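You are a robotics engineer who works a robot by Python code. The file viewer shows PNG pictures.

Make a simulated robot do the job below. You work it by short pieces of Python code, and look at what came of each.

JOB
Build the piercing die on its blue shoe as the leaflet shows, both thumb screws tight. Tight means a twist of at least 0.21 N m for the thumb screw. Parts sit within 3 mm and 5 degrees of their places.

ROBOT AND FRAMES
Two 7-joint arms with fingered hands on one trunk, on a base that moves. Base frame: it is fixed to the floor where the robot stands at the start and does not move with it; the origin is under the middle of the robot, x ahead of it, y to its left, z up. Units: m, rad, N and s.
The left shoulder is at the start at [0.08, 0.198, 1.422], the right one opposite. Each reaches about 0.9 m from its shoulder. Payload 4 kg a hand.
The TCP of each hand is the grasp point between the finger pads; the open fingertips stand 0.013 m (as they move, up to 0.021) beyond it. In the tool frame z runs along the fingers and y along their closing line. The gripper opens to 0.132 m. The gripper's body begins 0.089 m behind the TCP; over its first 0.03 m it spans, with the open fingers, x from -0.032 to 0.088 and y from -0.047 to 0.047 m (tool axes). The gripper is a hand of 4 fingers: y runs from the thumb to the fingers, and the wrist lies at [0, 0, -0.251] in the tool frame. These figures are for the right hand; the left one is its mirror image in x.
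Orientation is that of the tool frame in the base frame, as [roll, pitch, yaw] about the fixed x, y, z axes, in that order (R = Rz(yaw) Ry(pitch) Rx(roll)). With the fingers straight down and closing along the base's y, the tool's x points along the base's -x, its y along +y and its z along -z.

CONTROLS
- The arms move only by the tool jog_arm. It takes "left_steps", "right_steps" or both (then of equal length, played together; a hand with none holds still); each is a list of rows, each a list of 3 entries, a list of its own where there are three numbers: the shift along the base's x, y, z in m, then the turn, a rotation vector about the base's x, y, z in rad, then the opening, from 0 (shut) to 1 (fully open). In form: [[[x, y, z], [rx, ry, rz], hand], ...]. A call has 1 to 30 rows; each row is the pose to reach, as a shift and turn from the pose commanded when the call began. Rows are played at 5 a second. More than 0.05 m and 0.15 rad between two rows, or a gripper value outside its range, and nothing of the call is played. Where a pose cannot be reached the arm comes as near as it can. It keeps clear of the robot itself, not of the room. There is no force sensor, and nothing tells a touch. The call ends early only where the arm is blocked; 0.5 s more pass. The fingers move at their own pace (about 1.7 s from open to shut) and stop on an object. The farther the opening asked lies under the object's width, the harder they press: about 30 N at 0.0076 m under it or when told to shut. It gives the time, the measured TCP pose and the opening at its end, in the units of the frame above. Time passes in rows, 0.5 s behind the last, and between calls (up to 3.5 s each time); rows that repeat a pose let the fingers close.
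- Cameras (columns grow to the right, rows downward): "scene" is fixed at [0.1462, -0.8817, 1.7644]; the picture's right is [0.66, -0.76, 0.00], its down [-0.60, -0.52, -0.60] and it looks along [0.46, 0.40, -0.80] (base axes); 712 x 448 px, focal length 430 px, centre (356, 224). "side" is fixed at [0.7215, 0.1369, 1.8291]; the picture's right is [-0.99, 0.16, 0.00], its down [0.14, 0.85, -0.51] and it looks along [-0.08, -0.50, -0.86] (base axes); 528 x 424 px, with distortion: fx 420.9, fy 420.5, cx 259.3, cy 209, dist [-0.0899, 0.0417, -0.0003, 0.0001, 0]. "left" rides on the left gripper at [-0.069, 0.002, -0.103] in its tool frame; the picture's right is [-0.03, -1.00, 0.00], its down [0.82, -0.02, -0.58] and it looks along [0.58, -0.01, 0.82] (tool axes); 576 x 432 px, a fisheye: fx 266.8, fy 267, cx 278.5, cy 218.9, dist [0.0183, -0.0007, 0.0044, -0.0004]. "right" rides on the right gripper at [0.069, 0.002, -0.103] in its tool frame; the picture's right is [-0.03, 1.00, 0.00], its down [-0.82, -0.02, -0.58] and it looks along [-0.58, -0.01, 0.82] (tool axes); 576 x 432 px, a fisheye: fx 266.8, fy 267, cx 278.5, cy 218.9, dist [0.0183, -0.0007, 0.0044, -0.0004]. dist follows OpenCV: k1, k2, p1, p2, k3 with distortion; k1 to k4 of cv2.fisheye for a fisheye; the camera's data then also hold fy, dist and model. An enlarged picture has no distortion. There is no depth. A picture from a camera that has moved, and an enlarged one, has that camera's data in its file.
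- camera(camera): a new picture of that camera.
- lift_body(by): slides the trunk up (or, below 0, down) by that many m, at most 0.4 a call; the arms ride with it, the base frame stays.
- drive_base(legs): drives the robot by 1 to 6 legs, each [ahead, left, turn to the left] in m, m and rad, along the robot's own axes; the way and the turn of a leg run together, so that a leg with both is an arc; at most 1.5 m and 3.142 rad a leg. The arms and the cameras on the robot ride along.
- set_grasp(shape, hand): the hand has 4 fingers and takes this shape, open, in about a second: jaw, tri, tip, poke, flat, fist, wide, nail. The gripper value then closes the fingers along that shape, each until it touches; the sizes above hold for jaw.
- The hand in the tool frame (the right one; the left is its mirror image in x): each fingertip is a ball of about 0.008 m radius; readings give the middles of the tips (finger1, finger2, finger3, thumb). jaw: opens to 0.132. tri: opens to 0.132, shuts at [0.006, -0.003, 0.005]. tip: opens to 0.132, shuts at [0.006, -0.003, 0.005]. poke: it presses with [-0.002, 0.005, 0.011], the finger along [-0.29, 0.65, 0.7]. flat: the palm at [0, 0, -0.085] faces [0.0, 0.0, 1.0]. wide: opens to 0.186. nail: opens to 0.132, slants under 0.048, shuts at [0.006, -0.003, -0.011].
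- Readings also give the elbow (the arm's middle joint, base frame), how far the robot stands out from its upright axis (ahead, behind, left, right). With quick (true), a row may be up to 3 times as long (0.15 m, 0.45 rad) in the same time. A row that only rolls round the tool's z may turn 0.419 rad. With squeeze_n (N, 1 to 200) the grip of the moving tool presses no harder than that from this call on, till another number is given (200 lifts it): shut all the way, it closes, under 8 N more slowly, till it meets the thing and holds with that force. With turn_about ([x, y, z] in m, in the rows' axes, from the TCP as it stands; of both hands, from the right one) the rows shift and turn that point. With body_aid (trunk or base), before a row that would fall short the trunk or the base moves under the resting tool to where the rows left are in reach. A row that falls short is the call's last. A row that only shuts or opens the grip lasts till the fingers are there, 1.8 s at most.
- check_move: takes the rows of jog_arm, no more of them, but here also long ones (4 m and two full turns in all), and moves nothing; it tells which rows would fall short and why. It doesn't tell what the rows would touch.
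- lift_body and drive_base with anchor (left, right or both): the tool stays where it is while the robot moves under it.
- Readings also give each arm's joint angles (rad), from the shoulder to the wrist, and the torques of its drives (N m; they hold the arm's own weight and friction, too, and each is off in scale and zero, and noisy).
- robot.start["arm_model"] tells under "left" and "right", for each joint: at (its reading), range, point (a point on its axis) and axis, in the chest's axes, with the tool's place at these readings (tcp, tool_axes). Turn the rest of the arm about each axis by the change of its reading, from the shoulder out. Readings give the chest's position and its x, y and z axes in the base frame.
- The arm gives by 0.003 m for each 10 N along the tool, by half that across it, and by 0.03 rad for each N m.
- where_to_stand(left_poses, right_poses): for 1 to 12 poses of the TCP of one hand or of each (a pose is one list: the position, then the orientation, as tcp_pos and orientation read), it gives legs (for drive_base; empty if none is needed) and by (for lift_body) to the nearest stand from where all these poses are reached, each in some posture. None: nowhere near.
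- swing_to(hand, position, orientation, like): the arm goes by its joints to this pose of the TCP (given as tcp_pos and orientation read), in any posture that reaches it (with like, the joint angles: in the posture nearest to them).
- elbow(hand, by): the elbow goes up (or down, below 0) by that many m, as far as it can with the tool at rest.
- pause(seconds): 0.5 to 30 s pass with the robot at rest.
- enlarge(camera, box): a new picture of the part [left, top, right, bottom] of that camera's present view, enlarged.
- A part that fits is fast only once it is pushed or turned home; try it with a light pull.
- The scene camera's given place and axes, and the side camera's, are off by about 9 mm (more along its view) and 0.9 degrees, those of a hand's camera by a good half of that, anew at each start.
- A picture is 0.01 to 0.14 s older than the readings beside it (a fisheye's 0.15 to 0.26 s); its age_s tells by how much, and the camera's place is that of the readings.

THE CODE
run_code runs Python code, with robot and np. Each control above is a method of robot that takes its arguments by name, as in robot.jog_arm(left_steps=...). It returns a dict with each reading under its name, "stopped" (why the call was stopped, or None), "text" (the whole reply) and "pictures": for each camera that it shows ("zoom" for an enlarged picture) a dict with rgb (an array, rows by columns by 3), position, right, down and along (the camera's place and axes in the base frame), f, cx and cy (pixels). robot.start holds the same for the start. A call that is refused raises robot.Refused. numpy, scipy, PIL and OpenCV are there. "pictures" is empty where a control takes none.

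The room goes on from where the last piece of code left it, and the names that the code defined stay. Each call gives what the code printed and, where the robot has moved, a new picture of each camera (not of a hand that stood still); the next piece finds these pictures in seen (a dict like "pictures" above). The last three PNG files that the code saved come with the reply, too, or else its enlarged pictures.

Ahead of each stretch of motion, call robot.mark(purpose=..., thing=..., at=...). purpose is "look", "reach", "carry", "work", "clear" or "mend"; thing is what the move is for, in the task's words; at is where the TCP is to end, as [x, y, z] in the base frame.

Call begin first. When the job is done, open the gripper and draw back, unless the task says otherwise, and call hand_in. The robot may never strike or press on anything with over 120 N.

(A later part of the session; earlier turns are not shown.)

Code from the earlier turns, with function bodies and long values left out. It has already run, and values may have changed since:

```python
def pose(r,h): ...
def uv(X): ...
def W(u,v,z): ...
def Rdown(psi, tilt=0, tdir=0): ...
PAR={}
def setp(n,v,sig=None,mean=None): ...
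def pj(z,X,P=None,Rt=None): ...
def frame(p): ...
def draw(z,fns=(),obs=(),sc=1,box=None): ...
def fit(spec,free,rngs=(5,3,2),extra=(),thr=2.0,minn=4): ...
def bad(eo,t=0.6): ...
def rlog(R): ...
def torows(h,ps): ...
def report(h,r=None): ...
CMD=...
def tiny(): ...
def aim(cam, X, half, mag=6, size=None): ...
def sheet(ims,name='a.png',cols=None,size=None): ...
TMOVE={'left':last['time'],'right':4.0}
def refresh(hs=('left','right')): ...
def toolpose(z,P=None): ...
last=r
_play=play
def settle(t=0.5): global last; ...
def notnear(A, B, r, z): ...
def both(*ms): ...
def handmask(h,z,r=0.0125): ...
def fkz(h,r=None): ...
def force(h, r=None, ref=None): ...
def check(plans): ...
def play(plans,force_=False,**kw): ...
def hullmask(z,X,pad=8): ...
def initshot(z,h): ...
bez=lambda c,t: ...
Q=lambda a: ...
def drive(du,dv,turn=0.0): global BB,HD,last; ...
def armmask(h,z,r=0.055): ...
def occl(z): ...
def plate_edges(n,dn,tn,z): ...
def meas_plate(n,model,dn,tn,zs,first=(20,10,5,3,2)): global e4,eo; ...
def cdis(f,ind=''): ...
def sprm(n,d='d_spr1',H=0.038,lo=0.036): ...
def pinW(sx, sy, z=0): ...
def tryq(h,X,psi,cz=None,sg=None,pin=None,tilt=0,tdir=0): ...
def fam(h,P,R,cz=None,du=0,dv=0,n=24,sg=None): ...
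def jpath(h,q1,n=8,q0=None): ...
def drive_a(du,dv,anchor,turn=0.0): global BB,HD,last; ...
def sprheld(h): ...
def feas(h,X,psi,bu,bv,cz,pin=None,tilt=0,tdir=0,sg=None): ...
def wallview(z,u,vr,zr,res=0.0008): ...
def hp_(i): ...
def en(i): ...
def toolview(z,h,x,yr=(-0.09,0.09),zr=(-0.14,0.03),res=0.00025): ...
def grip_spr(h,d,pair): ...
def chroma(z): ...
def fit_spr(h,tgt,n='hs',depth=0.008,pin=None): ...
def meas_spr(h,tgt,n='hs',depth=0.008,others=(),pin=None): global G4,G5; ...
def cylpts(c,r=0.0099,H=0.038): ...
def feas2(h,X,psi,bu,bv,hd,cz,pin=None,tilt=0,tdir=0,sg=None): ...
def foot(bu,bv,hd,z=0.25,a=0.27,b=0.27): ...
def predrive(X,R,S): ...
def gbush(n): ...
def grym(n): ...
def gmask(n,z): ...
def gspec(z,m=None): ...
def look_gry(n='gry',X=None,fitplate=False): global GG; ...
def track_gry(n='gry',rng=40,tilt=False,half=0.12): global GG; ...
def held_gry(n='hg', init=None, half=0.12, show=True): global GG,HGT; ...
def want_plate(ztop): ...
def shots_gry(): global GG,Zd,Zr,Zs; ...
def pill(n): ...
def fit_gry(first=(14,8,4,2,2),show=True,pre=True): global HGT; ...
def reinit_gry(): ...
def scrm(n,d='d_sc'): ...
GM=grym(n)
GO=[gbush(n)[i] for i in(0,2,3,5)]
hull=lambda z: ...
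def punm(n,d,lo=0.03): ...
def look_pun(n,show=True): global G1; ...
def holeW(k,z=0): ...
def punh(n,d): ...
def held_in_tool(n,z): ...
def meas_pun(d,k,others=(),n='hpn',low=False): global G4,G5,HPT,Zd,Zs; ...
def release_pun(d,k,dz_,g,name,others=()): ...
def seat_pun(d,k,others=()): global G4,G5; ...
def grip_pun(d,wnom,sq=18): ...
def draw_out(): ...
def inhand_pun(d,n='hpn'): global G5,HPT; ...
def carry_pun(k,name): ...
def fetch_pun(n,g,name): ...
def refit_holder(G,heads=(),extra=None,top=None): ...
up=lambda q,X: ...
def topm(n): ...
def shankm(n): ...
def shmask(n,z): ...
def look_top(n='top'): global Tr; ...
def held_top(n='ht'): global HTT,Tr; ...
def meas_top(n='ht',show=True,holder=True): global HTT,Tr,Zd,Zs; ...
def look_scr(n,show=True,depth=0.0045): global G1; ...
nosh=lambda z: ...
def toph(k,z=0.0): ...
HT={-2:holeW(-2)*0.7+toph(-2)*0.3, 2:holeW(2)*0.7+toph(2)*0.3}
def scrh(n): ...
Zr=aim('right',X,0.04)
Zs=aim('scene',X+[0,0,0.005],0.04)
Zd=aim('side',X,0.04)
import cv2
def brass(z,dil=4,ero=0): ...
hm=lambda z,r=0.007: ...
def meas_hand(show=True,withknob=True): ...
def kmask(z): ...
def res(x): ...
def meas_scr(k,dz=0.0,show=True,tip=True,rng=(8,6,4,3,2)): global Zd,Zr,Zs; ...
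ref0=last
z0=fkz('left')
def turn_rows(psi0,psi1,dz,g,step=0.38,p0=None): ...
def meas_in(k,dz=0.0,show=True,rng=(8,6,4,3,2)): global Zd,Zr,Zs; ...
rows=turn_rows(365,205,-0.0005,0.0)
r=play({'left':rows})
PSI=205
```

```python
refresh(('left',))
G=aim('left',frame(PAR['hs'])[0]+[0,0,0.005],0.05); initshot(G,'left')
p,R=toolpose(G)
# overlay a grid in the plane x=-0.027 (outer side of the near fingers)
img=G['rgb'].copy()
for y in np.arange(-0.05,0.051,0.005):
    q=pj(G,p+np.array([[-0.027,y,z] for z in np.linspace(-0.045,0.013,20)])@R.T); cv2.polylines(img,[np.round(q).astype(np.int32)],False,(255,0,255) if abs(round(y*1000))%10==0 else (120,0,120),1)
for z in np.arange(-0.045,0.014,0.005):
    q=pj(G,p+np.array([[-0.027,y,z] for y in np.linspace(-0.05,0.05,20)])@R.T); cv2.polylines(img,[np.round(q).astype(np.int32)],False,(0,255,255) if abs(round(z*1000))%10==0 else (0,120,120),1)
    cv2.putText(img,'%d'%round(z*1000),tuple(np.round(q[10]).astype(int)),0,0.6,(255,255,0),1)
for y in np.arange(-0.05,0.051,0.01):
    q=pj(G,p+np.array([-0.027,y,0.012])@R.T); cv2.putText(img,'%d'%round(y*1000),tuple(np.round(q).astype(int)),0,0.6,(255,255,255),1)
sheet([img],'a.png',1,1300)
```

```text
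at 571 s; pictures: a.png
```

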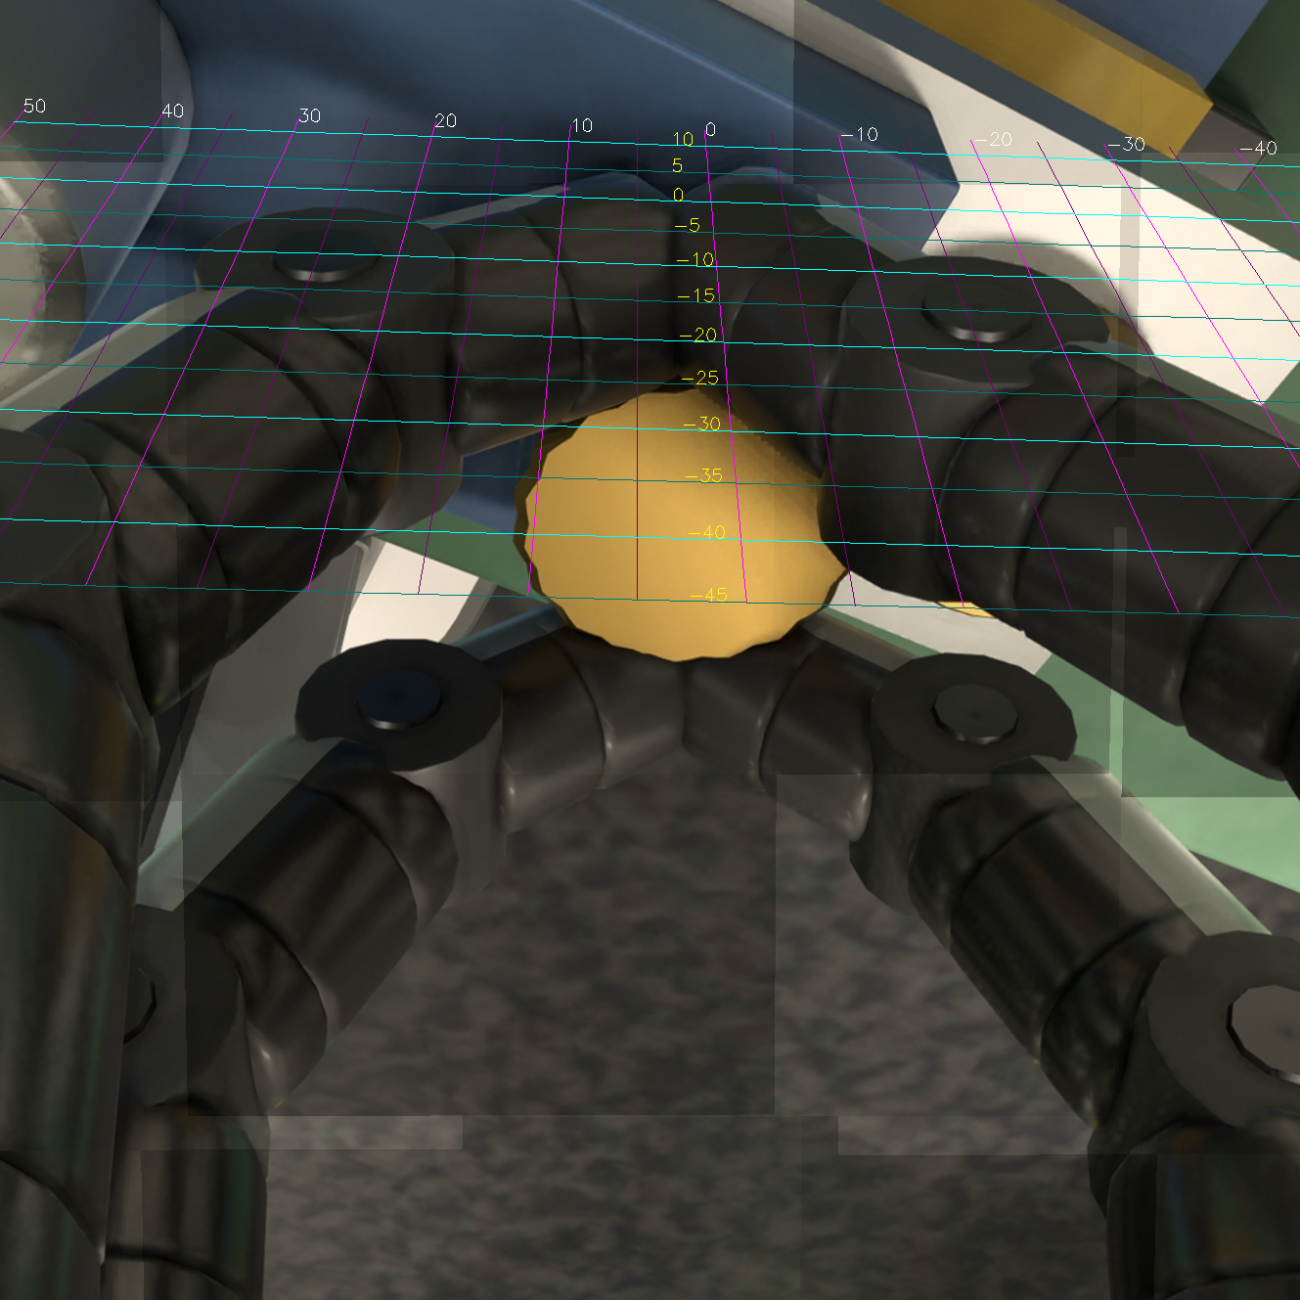

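```python
def raw(rows,psi0,check_only=False,**kw):
    """rows: (pos, psi, opening) with the tool straight down"""
    global last,PSI
    p0=CMD['left'][0]
    st=[[[float(x) for x in p-p0],[0.0,0.0,float(np.radians(ps-psi0))],float(np.clip(g/0.132,0,1))] for p,ps,g in rows]
    if check_only:
        t=robot.check_move(left_steps=st)['text']; return '\n'.join(l for l in t.split('\n') if 'fingertips at' not in l)
    r=robot.jog_arm(left_steps=st,**kw); last=r; TMOVE['left']=r['time']
    ex=[l for l in r['text'].split('\n') if l.split(':')[0] not in r]
    if r['stopped'] or ex: print('NOTE',r['stopped'],ex)
    if r['stopped']:
        CMD['left']=pose(r,'left')+(CMD['left'][2],); raise RuntimeError(r['stopped'])
    p,ps,g=rows[-1]; CMD['left']=(np.array(p),Rdown(ps),g); PSI=ps
    report('left'); return r
def sweep(p0,p1,a,b,g,step=0.40):
    tot=abs(np.radians(b-a)); n=int(np.ceil(tot/step+1))
    st=np.ones(n); st[0]=st[-1]=0.5; s=np.cumsum(st)/st.sum()
    return [(p0+(p1-p0)*x,a+(b-a)*x,g) for x in s]
GO_=0.016
def back_rows(ztop,a,b,dxy=np.zeros(3),zerr=0.0022):
    p=CMD['left'][0]; q=p+dxy
    up=np.array([q[0],q[1],0.9895]); dn=np.array([q[0],q[1],ztop-0.0005-zerr])
    return [(p,a,GO_),(up,a,GO_)]+sweep(up,up,a,b,GO_)+[((up+dn)/2,b,GO_),(dn,b,GO_)]
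p=CMD['left'][0]
rows=[(p,198,0.0),(p,192,0.0)]+back_rows(0.9834,192,532)
print(len(rows),raw(rows,205,True))
```

```text
22 every row is in reach
at 571 s; pictures: scene, side
```

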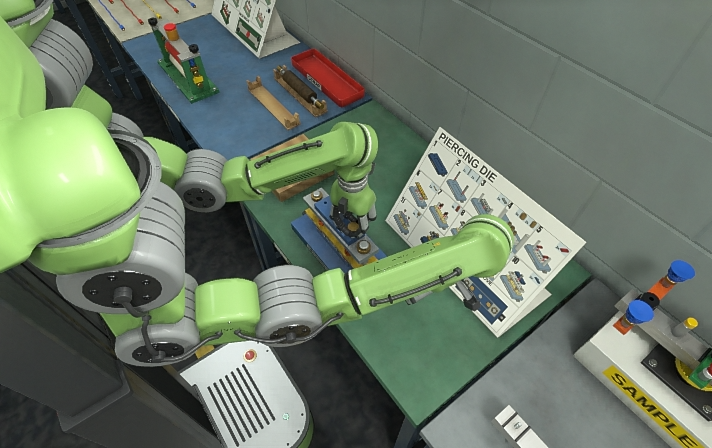

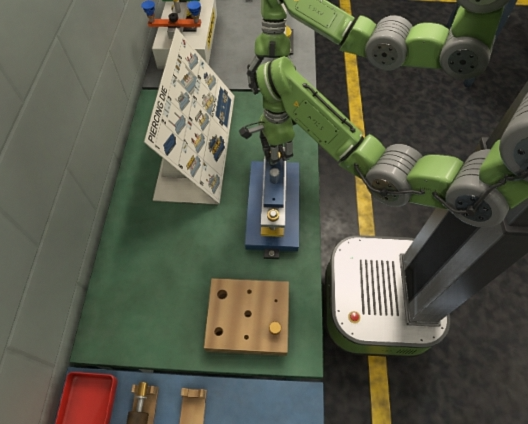

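```python
robot.mark(purpose='work',thing='first thumb screw',at=[float(x) for x in rows[-1][0]])
r=raw(rows[:3],205); print(r['left_opening'],r['left_fingertips'])
ys=np.abs(np.array(r['left_fingertips'])[:,1])
if ys.min()>0.0125:
    r=raw(rows[3:],192); print(r['left_opening'],r['left_fingertips'])
settle(); meas_in(-2)
```

```text
left t 572.5 cmd [ 0.0093 -0.0594  0.9782] psi 192.0 read-cmd mm [-3.7 -0.7  0.9] rot [-0.002  0.001 -0.006] open 0.0173 chest z 1.4024
   q [-0.59, 0.164, 0.628, 1.183, 1.066, -2.602, -2.847] tau [2.32, 10.72, 11.71, 5.75, -0.27, 0.13, -0.04]
0.0173 [[-0.0183, 0.0161, 0.0044], [0.018, 0.0159, 0.0047], [0.018, -0.0159, 0.005], [-0.0174, -0.0174, 0.0041]]
left t 576.8 cmd [ 0.0093 -0.0594  0.9807] psi 172.0 read-cmd mm [-1.4 -1.8  0.3] rot [ 0.005  0.    -0.01 ] open 0.0167 chest z 1.4023
   q [-0.593, -0.045, 1.555, 0.096, 0.639, -1.96, 2.662] tau [2.18, 10.15, 12.92, 6.0, -0.27, 0.18, -0.03]
0.0167 [[-0.0183, 0.0161, 0.0044], [0.018, 0.0159, 0.0047], [0.018, -0.0159, 0.005], [-0.0177, -0.0156, 0.0045]]
top-hole [-0.13 -0.18 26.68] gap under neck 4.91 sd [0.05 0.12 0.07] [('right0', 2.1), ('scene3', 1.3), ('side3', 1.3)]
at 577 s; pictures: scene, left, side, a.png
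```

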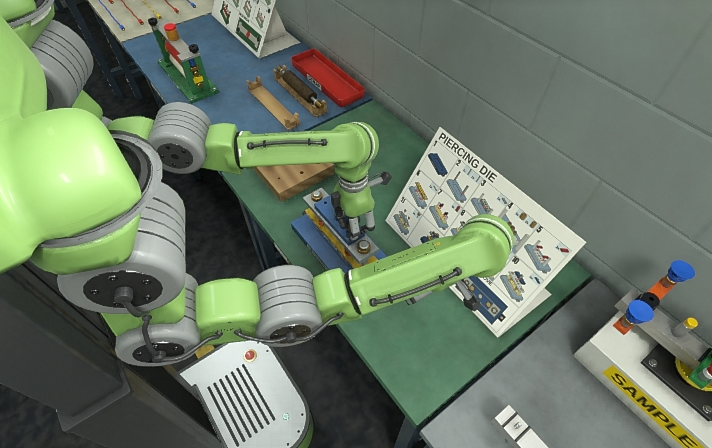

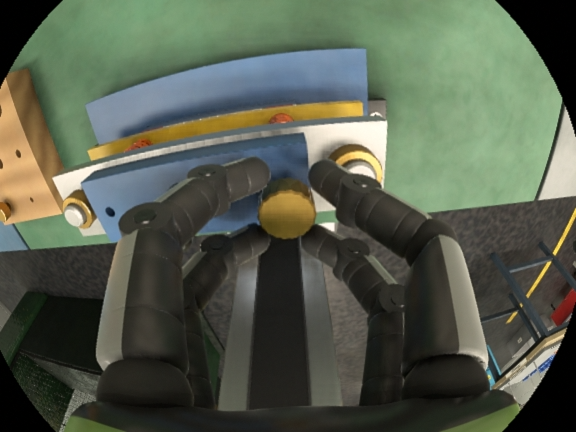

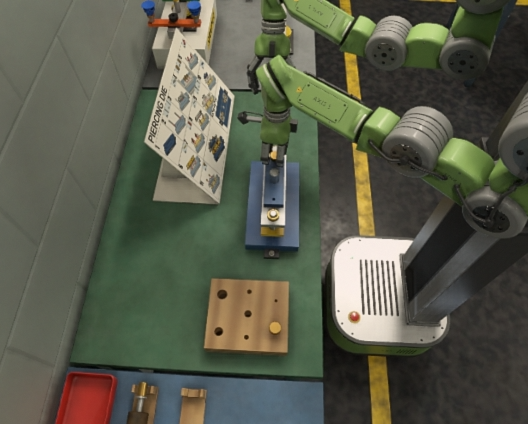

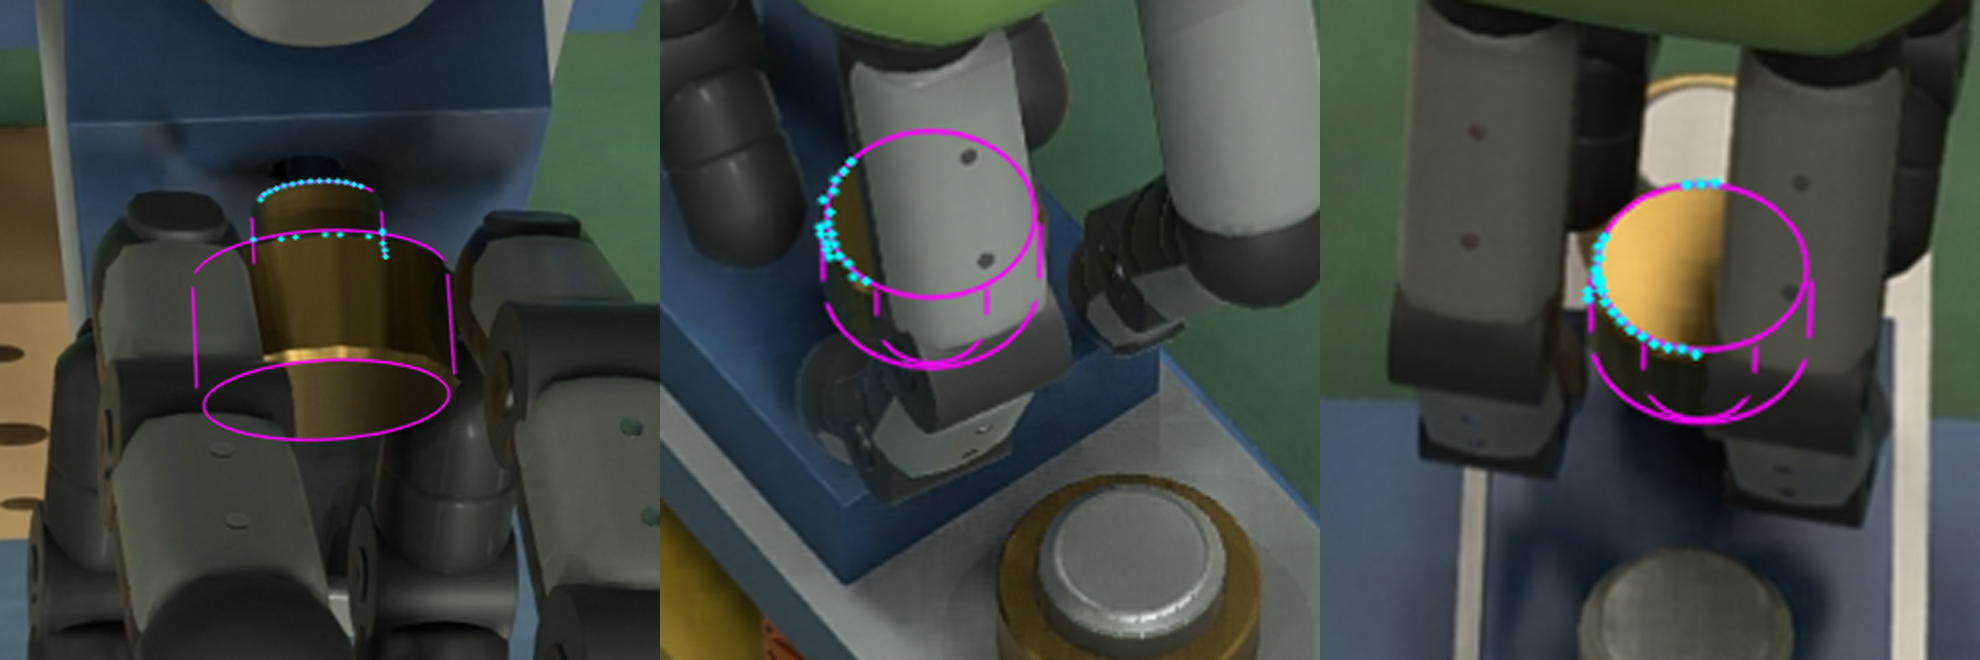

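```python
def stroke(a,b,dz,shut=True,**kw):
    p=CMD['left'][0]
    rows=([(p,a,0.0),(p,a,0.0)] if shut else [])+sweep(p,p+[0,0,dz],a,b,0.0,step=0.38)
    r=raw(rows,a,**kw); print(r['left_opening'],r['left_fingertips']); return r
robot.mark(purpose='work',thing='first thumb screw',at=[float(x) for x in CMD['left'][0]+[0,0,-0.002]])
r=stroke(532,192,-0.002,squeeze_n=20)
settle(); meas_in(-2,dz=-0.001)
```

```text
left t 582.0 cmd [ 0.0093 -0.0594  0.9787] psi 192.0 read-cmd mm [-0.7 -2.6  1.5] rot [ 0.005  0.003 -0.014] open 0.0 chest z 1.4023
   q [-0.593, 0.056, 0.906, 0.939, 0.942, -2.449, -2.972] tau [3.38, 10.01, 12.62, 6.07, -0.84, -0.56, -0.05]
0.0 [[-0.0179, 0.0069, 0.0041], [0.0186, 0.0053, 0.0025], [0.0186, -0.0044, 0.0043], [-0.0187, -0.003, 0.0038]]
top-hole [-0.03 -0.2  26.03] gap under neck 4.26 sd [0.07 0.13 0.08] [('right0', 2.2), ('side0', 1.5)]
at 582 s; pictures: scene, left, side, a.png
```

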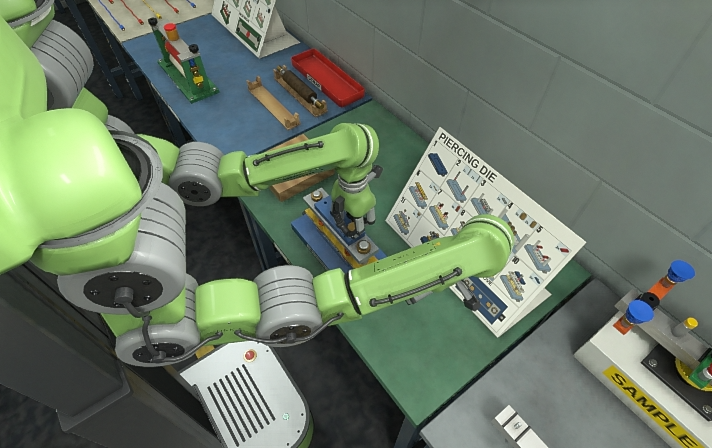

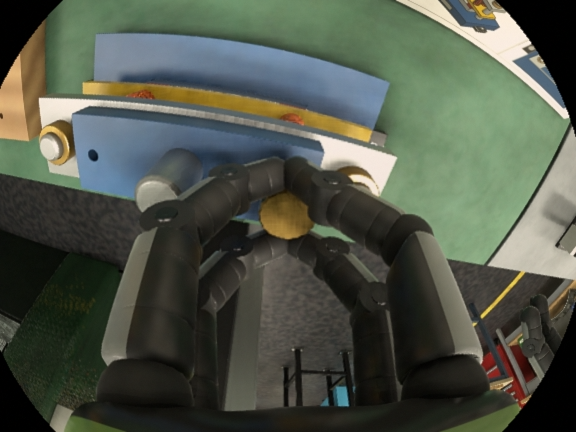

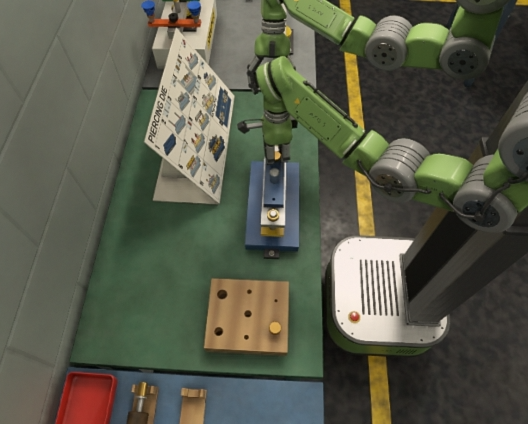

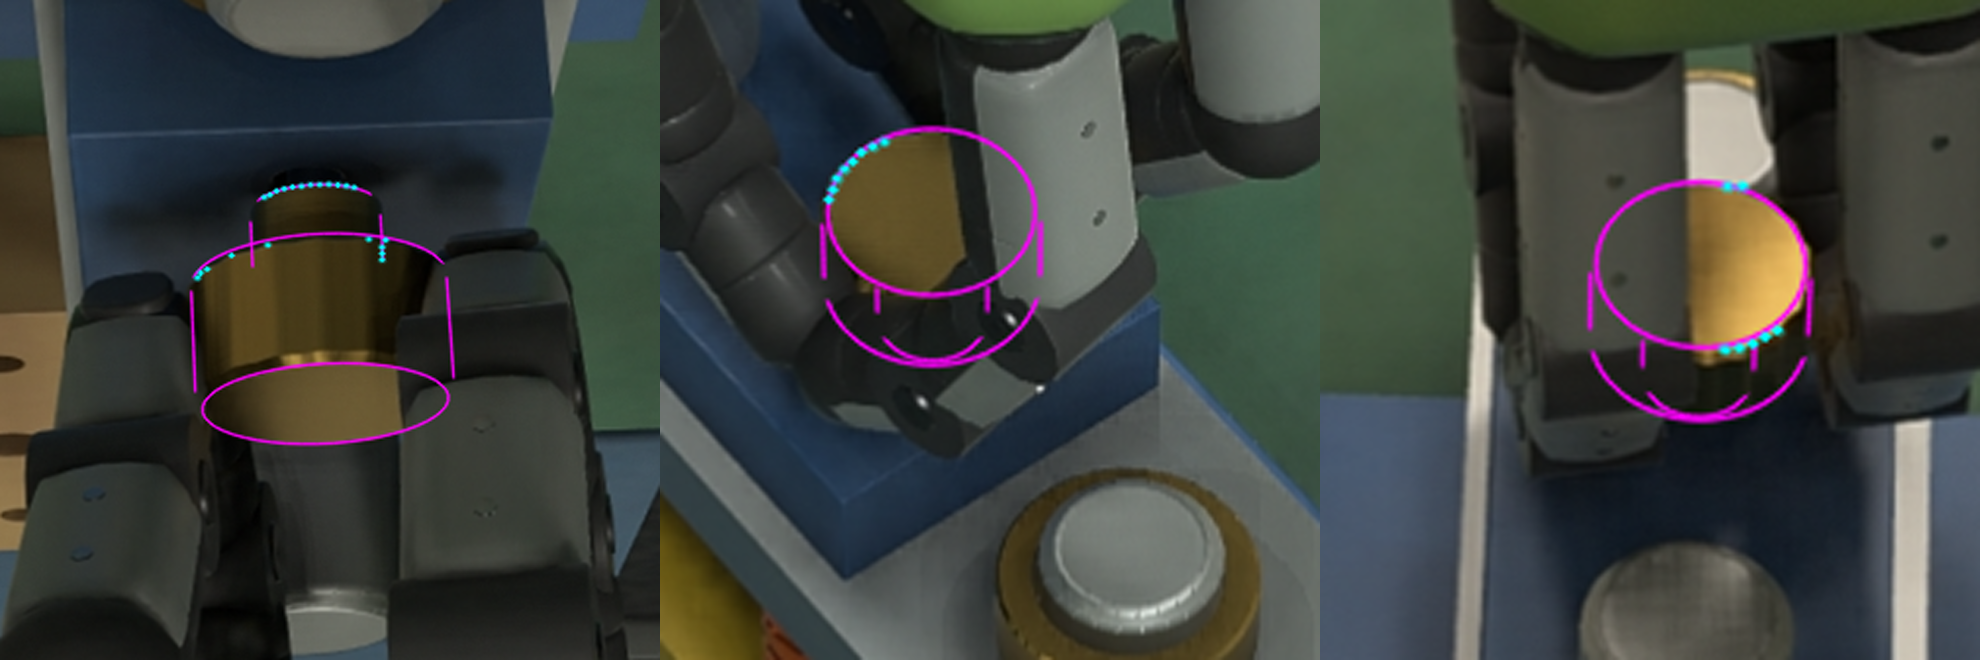

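```python
def gap(k,show=False,guess=None):
    """gap under the neck from the right camera alone: neck arc against the plate's edges in the same picture"""
    global Zr
    h=uv(HT[k]); z=PAR['hs'][2] if guess is None else 0.9566+PAR['d_sc'][4]+guess
    setp('hs',[h[0]-0.00015,h[1]-0.0002,z,0.2147,0,0],[0.0005,0.00002,0.003,0.0001,0.0005,0.0005])
    Zr=aim('right',HT[k]+[0,0,0.008],0.035)
    K,NK,TH=scrh('hs')
    eo,sd=fit([(Zr,[NK[2]],brass(Zr,10))],['hs'],(8,5,3,2),thr=1.0,minn=3)
    setp('htz',list(PAR['ht']),[0.00002,0.00002,0.002,0.0001,0.0001,0.0001])
    e2,sd2=fit([(Zr,topm('htz')[:4],handmask('left',Zr,0.012))],['htz'],(8,5,3,2),thr=1.0,minn=3)
    g=PAR['hs'][2]-PAR['d_sc'][4]-PAR['htz'][2]
    print('gap %.2f  plate dz %.2f'%(g*1000,(PAR['htz'][2]-PAR['ht'][2])*1000))
    if show: sheet([draw(Zr,NK+topm('htz'),eo+e2)],'a.png',1,800)
    return g
g0=gap(-2)
def regrip(ztop,a,b,dxy=np.zeros(3)):
    rows=back_rows(ztop,a,b,dxy)
    r=raw(rows[:1]+rows,a); print(r['left_opening'],r['left_fingertips']); return r
ztop=0.9566+PAR['d_sc'][4]+g0
robot.mark(purpose='work',thing='first thumb screw',at=[float(x) for x in CMD['left'][0]])
regrip(ztop,192,532); gap(-2)
stroke(532,194,-0.0018); g0=gap(-2,True,g0-0.0008)
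```

```text
gap 3.77  plate dz 0.42
left t 587.8 cmd [ 0.0093 -0.0594  0.9794] psi 172.0 read-cmd mm [-2.9 -2.1  1.3] rot [ 0.002  0.001 -0.007] open 0.0163 chest z 1.4024
   q [-0.592, -0.035, 1.588, 0.024, 0.623, -1.923, 2.644] tau [2.03, 9.6, 13.11, 6.15, -0.32, 0.17, -0.04]
0.0163 [[-0.0184, 0.0166, 0.0046], [0.018, 0.0153, 0.0052], [0.0181, -0.0153, 0.0048], [-0.0186, -0.0154, 0.0044]]
gap 3.62  plate dz 0.47
left t 592.7 cmd [ 0.0093 -0.0594  0.9776] psi 194.0 read-cmd mm [-1.7 -3.8  0.3] rot [-0.001  0.002 -0.011] open 0.0 chest z 1.4024
   q [-0.592, 0.031, 0.967, 0.876, 0.908, -2.395, -2.976] tau [3.35, 11.77, 14.11, 6.44, -0.79, -0.08, -0.05]
0.0 [[-0.0181, 0.0072, 0.0053], [0.0178, 0.0053, 0.0031], [0.0182, -0.0058, 0.0035], [-0.0195, -0.0043, 0.0035]]
gap 2.87  plate dz 0.12
at 593 s; pictures: scene, side, a.png
```

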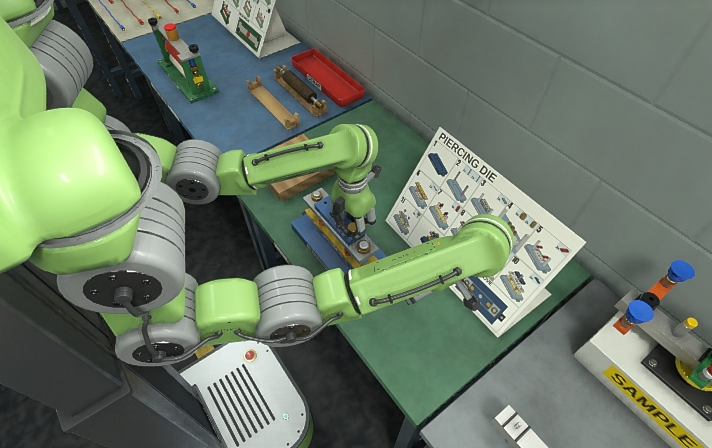

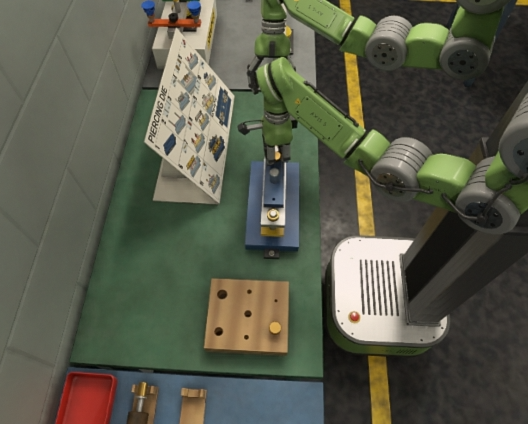

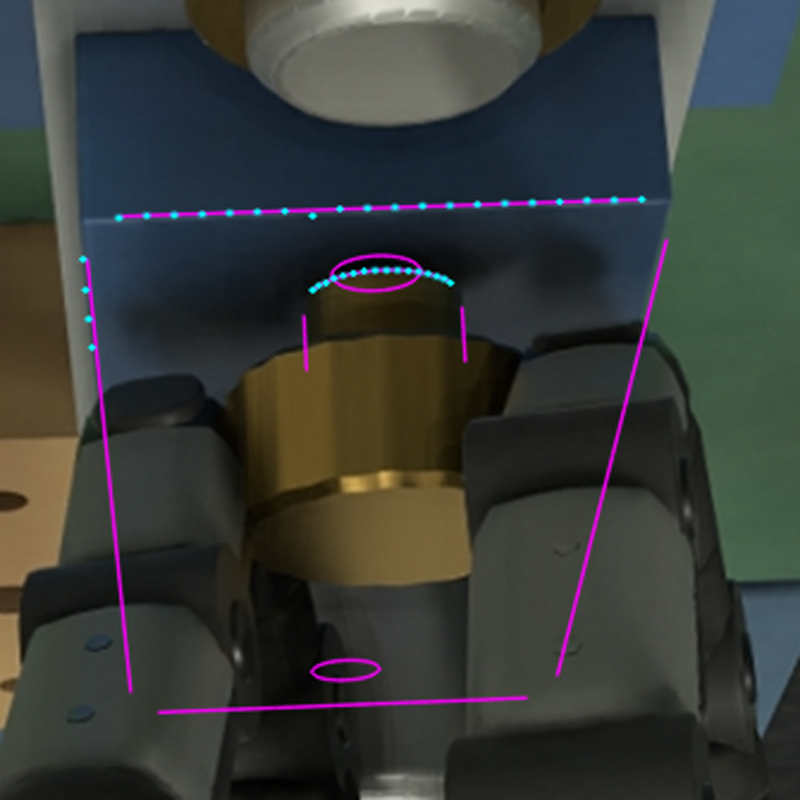

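```python
for i in range(2):
    ztop=0.9566+PAR['d_sc'][4]+g0
    robot.mark(purpose='work',thing='first thumb screw',at=[float(x) for x in CMD['left'][0]])
    regrip(ztop,PSI,532); g0=gap(-2)
    stroke(532,194,-0.0018); g0=gap(-2,True,g0-0.0009)
    if last['left_joint torques'][6]<-0.15: break
meas_in(-2)
```

```text
left t 597.9 cmd [ 0.0093 -0.0594  0.9785] psi 172.0 read-cmd mm [-2.4 -2.2  1.4] rot [ 0.     0.002 -0.007] open 0.0169 chest z 1.4014
   q [-0.59, -0.038, 1.59, 0.026, 0.621, -1.92, 2.639] tau [2.31, 9.57, 13.39, 6.09, -0.32, 0.19, -0.04]
0.0169 [[-0.0177, 0.0153, 0.0049], [0.0173, 0.0169, 0.0041], [0.0178, -0.0164, 0.0052], [-0.0184, -0.0161, 0.0054]]
gap 2.26  plate dz 0.90
left t 602.6 cmd [ 0.0093 -0.0594  0.9767] psi 194.0 read-cmd mm [-3.2 -2.1  1.9] rot [ 0.003  0.001 -0.011] open 0.0 chest z 1.4008
   q [-0.593, 0.033, 0.967, 0.876, 0.908, -2.4, -2.972] tau [2.35, 12.32, 14.07, 7.31, -0.21, 0.74, -0.07]
0.0 [[-0.0182, 0.0065, 0.0037], [0.0173, 0.004, 0.0035], [0.0175, -0.0063, 0.005], [-0.0205, -0.0025, 0.0038]]
gap 2.00  plate dz 0.04
left t 607.8 cmd [ 0.0093 -0.0594  0.9777] psi 172.0 read-cmd mm [-2.6 -2.   1.6] rot [ 0.007  0.004 -0.008] open 0.0166 chest z 1.4012
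   q [-0.593, -0.037, 1.587, 0.026, 0.618, -1.922, 2.642] tau [2.55, 9.69, 13.63, 6.03, -0.3, 0.17, -0.04]
0.0166 [[-0.0178, 0.0155, 0.0046], [0.0174, 0.0162, 0.0051], [0.0174, -0.016, 0.0047], [-0.0188, -0.0166, 0.005]]
gap 1.82  plate dz 0.42
left t 612.5 cmd [ 0.0093 -0.0594  0.9759] psi 194.0 read-cmd mm [-3.2 -1.8  0.4] rot [ 0.003  0.    -0.014] open 0.0005 chest z 1.4012
   q [-0.595, 0.028, 0.967, 0.881, 0.904, -2.396, -2.978] tau [1.3, 11.13, 13.84, 6.79, 0.35, 0.74, -0.05]
0.0005 [[-0.0182, 0.006, 0.0043], [0.0175, 0.004, 0.0038], [0.0178, -0.0058, 0.0042], [-0.0193, -0.0039, 0.0033]]
gap 1.13  plate dz 0.06
top-hole [-0.35 -0.55 23.62] gap under neck 1.85 sd [0.06 0.12 0.09] [('right4', 2.2), ('side0', 2.5)]
at 612 s; pictures: scene, side, a.png
```

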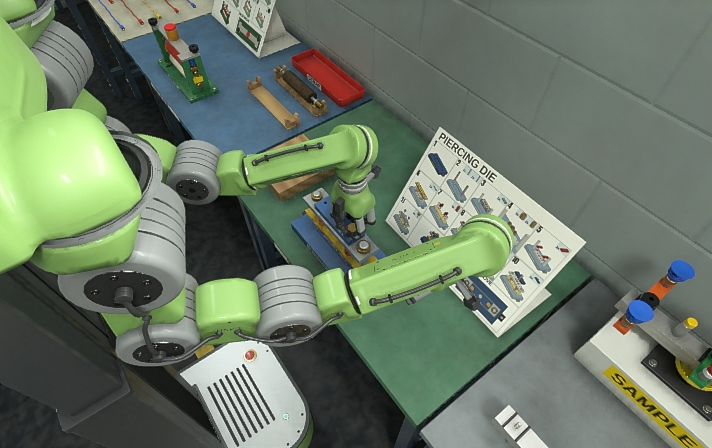

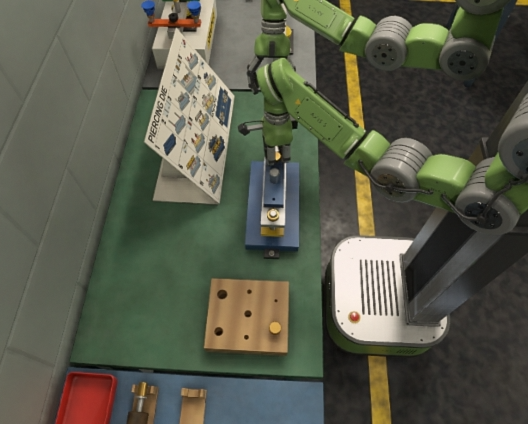

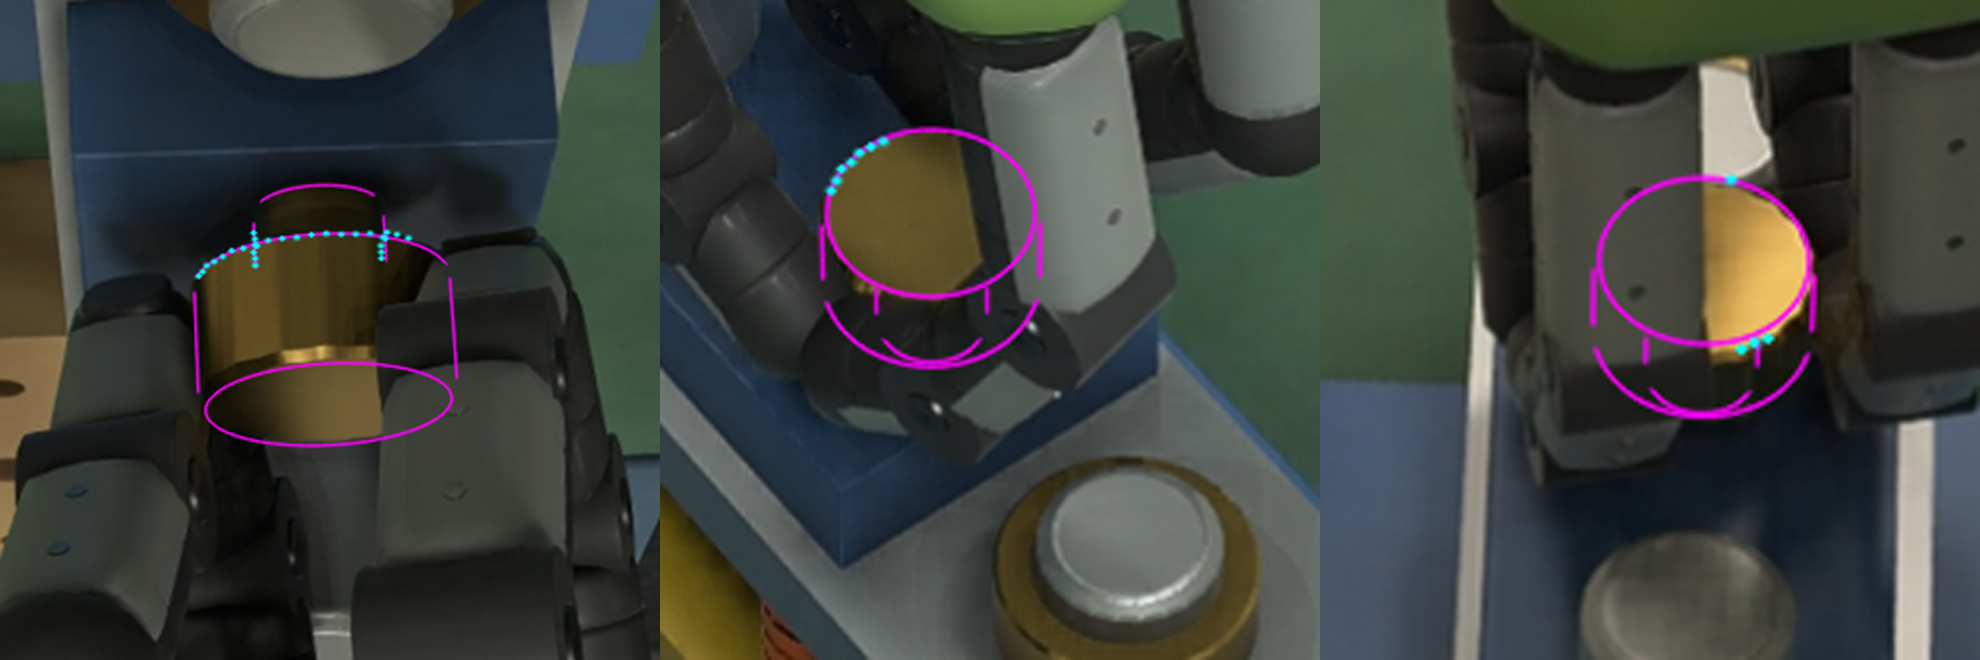

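```python
cdis(refit_holder)
def meas_plate(show=True):
    global Zs,Zd
    X=W(0.005,-0.004,0.955)
    Zs=aim('scene',X,0.125); Zd=aim('side',X,0.125)
    setp('ht',list(PAR['ht']),[0.002,0.002,0.0003,0.02,0.002,0.002])
    setp('gS',list(PAR['gS']),[0.001,0.001,0.0003,0.01,0.002,0.002])
    nosh=lambda z: notnear(W(0.005,-0.004,0.9565),W(0.005,-0.004,0.991),0.0135,z)
    nk=lambda z: both(*[notnear(HT[k]+[0,0,0.002],HT[k]+[0,0,0.022],0.0145,z) for k in SCR_IN])
    notop=lambda z: hullmask(z,boxof_top()) if False else (lambda q,X:np.ones(len(X),bool))
    spec=[(z,topm('ht'),both(occl(z),nosh(z),nk(z))) for z in (Zs,Zd)]+[(z,shankm('ht'),both(occl(z),nk(z))) for z in (Zs,Zd)]
    eo,sd=fit(spec,['ht'],(6,4,3,2),thr=1.0)
    def nottop(z):
        o,Rn=frame(PAR['ht']); a,b=PAR['d_top'][:2]/2+0.001
        C=np.array([o+Rn@np.array([sx*a,sy*b,zz]) for sx in(1,-1) for sy in(1,-1) for zz in(0.001,-0.018)])
        hull=cv2.convexHull(pj(z,C).astype(np.float32))
        return lambda q,X:np.array([cv2.pointPolygonTest(hull,(float(a),float(b)),False)<0 for a,b in q])
    e2,sd2=fit([(z,GM[:4]+GO,both(occl(z),nosh(z),nk(z),nottop(z))) for z in (Zs,Zd)],['gS'],(5,3,2),thr=1.0)
    print('top',np.round(PAR['ht'],4),'holder',np.round(PAR['gS'],4),bad(eo+e2,1.0))
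    for k in (-2,2): print(k,'top hole',np.round(uv(toph(k))*1000,2),'holder hole',np.round(uv(holeW(k))*1000,2))
    if show: sheet([draw(z,topm('ht')+shankm('ht')+GM[:4]+GO,eo+e2) for z in (Zs,Zd)],'a.png',2,950)
SCR_IN=[-2]
meas_plate()
```

```text
refit_holder('G', 'heads', 'extra', 'top') 'gS' =>n; aim 'scene' shoe 0 0 0.07 (3) 0.15 (3) =>Zs; aim 'side' shoe 0 0 0.07 (3) 0.15 (3) =>Zd; n t1 <<lambda>> make_function set_function_attribute:closure =>hull; extra heads n top t4 <hm> make_function set_function_attribute:closure =>hm; G 'cam' [] =>h; PAR n [] .copy (0) np .array l0 (0.001, 0.001, 0.0003, 0.005, 0.001, 0.001) list_extend (1) t2 PRI n []=; PAR G 'shot' [] [] .copy (0) np .array 0.01 l1 3 * 0.004 l1 3 * + (1) t2 PRI G 'shot' [] []=; G GM both handmask h, G (2) hm G (1) (2) t3 G GO handmask h, G (2) t3 G SH4 both handmask h, G (2) hull G (1) (2) t3 l3 =>spec; Zs, Zd t2 get_iter for_iter:to L2 =>z, spec; z GM plate_edges n 'd_gry' 't_gry' z (4) + both occl z (1) hm z (1) (2) t3 z GO occl z (1) t3 l2 += =>spec; jump_backward end_for ; fit spec n G 'shot' [] l2 (6, 3, 2) (3) unpack_sequence =>eo, sd; PAR G 'shot' [] [] .copy (0) ERR h []=; print 'holder' PAR n [] 'ERR' np .round ERR h [] 1000 * 1 (2) bad eo 1.0 (2) (5) ; ret None;
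   <lambda>('z',) hullmask z boxof n 0.245 0.062 0.015 0.001 (5) 6 (3) ret ;
   hm('z',) both gmask n z (2) l1 heads get_iter j swap l0 swap get_iter for_iter:to L2 =>j; notnear holeW j (1) holeW j 0.008 (2) 0.013 z (4) list_append jump_backward end_for ; swap =>j; top if_none notnear top top l0 (0, 0, 0.066) list_extend - 0.011 z (4) l1 jump_forward l0 + extra to_bool if_false extra z (1) l1 jump_forward l0 + list_extend (6) (0) ret ; swap ; swap =>j; reraise
top [ 0.0051 -0.0041  0.9567  1.5808 -0.0016 -0.0001] holder [ 0.0046 -0.0046  0.939   1.5763 -0.0026  0.0001] []
-2 top hole [  5.7  -62.05 956.82] holder hole [  4.97 -62.83 939.13]
2 top hole [  4.55  53.93 956.64] holder hole [  4.33  53.57 938.83]
at 612 s; pictures: a.png
```

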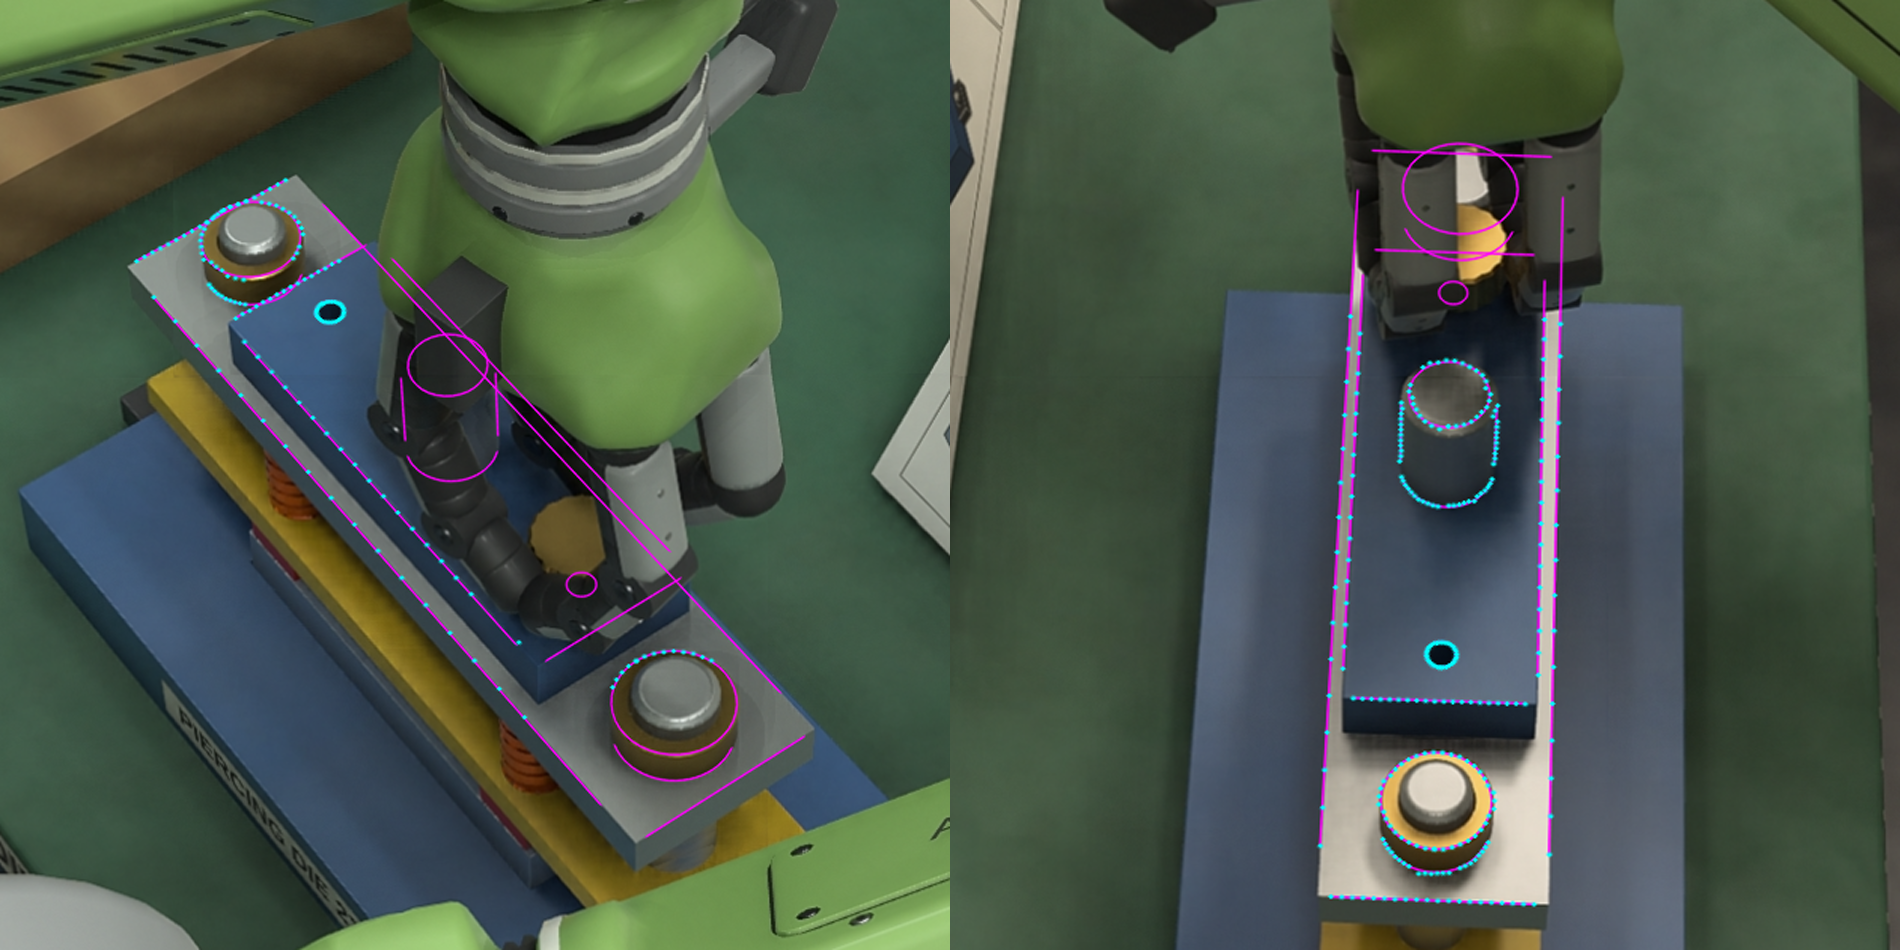

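```python
ztop=0.9566+PAR['d_sc'][4]+0.0015
robot.mark(purpose='work',thing='first thumb screw',at=[float(x) for x in CMD['left'][0]])
regrip(ztop,PSI,532); g0=gap(-2); T0=last['left_joint torques'][6]
stroke(532,362,-0.0012); g0=gap(-2,True,g0-0.0005)
for b in (306,250,194):
    if last['left_joint torques'][6]<-0.15: break
    stroke(PSI,b,-0.00015,shut=False); g0=gap(-2,True)
```

```text
left t 617.8 cmd [ 0.0093 -0.0594  0.9772] psi 172.0 read-cmd mm [-2.4 -2.6  1.8] rot [-0.002 -0.003 -0.007] open 0.016 chest z 1.4011
   q [-0.593, -0.049, 1.593, 0.033, 0.614, -1.915, 2.642] tau [1.82, 10.19, 12.83, 6.09, -0.3, 0.16, -0.04]
0.016 [[-0.0178, 0.0177, 0.0051], [0.0181, 0.0156, 0.0053], [0.0179, -0.0163, 0.0053], [-0.0188, -0.0159, 0.0056]]
gap 0.97  plate dz 0.20
left t 620.8 cmd [ 0.0093 -0.0594  0.976 ] psi 2.0 read-cmd mm [-1.6 -3.3  1.4] rot [-0.002  0.005 -0.014] open 0.0 chest z 1.4009
   q [-0.59, -0.063, 1.339, 0.447, 0.742, -2.135, -0.216] tau [3.37, 9.82, 13.24, 5.75, -0.85, -0.56, -0.05]
0.0 [[-0.0179, 0.0068, 0.0049], [0.0187, 0.0046, 0.0056], [0.0183, -0.0057, 0.0058], [-0.0189, -0.0028, 0.0041]]
Traceback (most recent call last):
  File "code335", line 4, in <module>
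    stroke(532,362,-0.0012); g0=gap(-2,True,g0-0.0005)
                                ~~~^^^^^^^^^^^^^^^^^^^
  File "code332", line 8, in gap
    eo,sd=fit([(Zr,[NK[2]],brass(Zr,10))],['hs'],(8,5,3,2),thr=1.0,minn=3)
          ~~~^^^^^^^^^^^^^^^^^^^^^^^^^^^^^^^^^^^^^^^^^^^^^^^^^^^^^^^^^^^^^
ValueError: need at least one array to concatenate
at 621 s; pictures: scene, left, side, 7454_zoom.png, 7456_zoom.png
```

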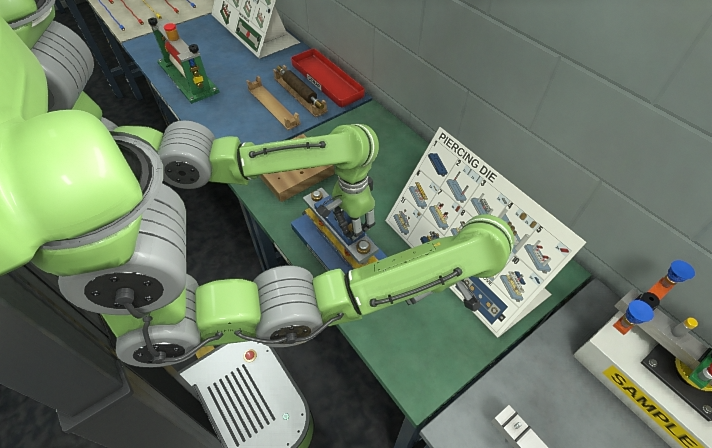

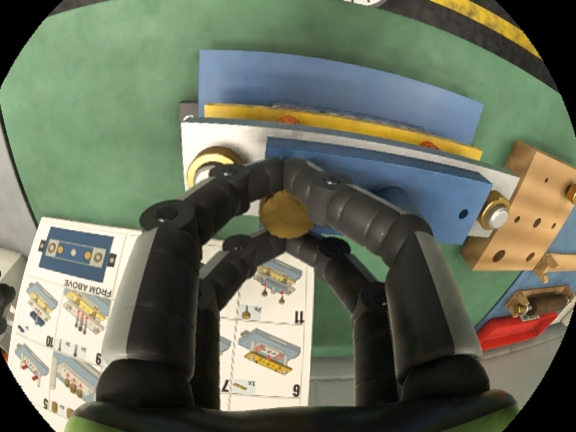

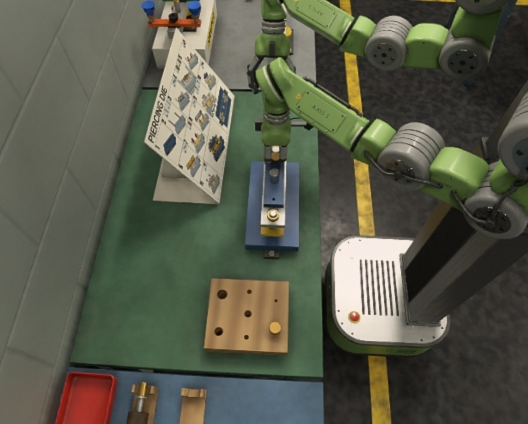

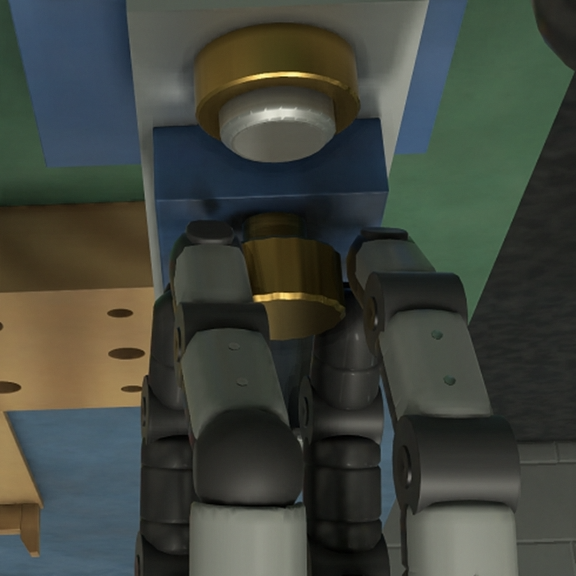

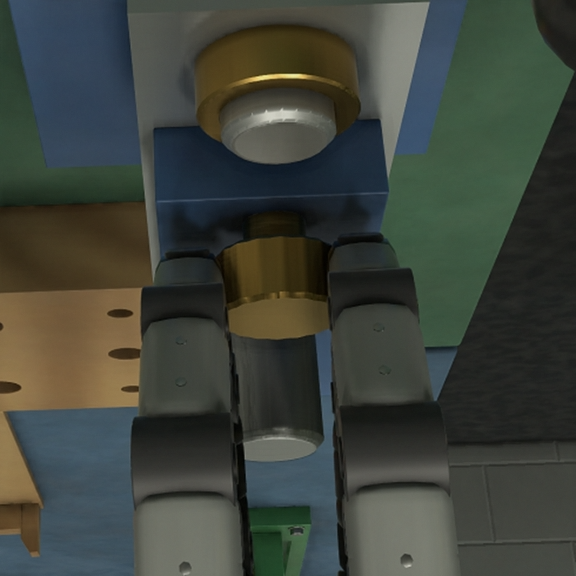

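```python
robot.mark(purpose='work',thing='first thumb screw',at=[float(x) for x in CMD['left'][0]])
for b in (306,250,194):
    if last['left_joint torques'][6]<-0.15: break
    stroke(PSI,b,-0.00015,shut=False)
Zr=aim('right',HT[-2]+[0,0,0.008],0.03)
sheet([np.clip((Zr['rgb']/255.)**0.6*255,0,255).astype(np.uint8)],'a.png',1,800)
```

```text
left t 622.0 cmd [ 0.0093 -0.0594  0.9758] psi 306.0 read-cmd mm [-2.  -3.3  1. ] rot [ 0.002  0.001 -0.009] open 0.0 chest z 1.4009
   q [-0.593, -0.045, 1.23, 0.592, 0.787, -2.218, -1.136] tau [3.85, 9.73, 13.59, 6.22, -1.26, -0.7, -0.19]
0.0 [[-0.0176, 0.008, 0.0046], [0.0176, 0.0041, 0.0041], [0.0181, -0.0062, 0.0053], [-0.0185, -0.0018, 0.0035]]
at 622 s; pictures: scene, left, side, a.png
```

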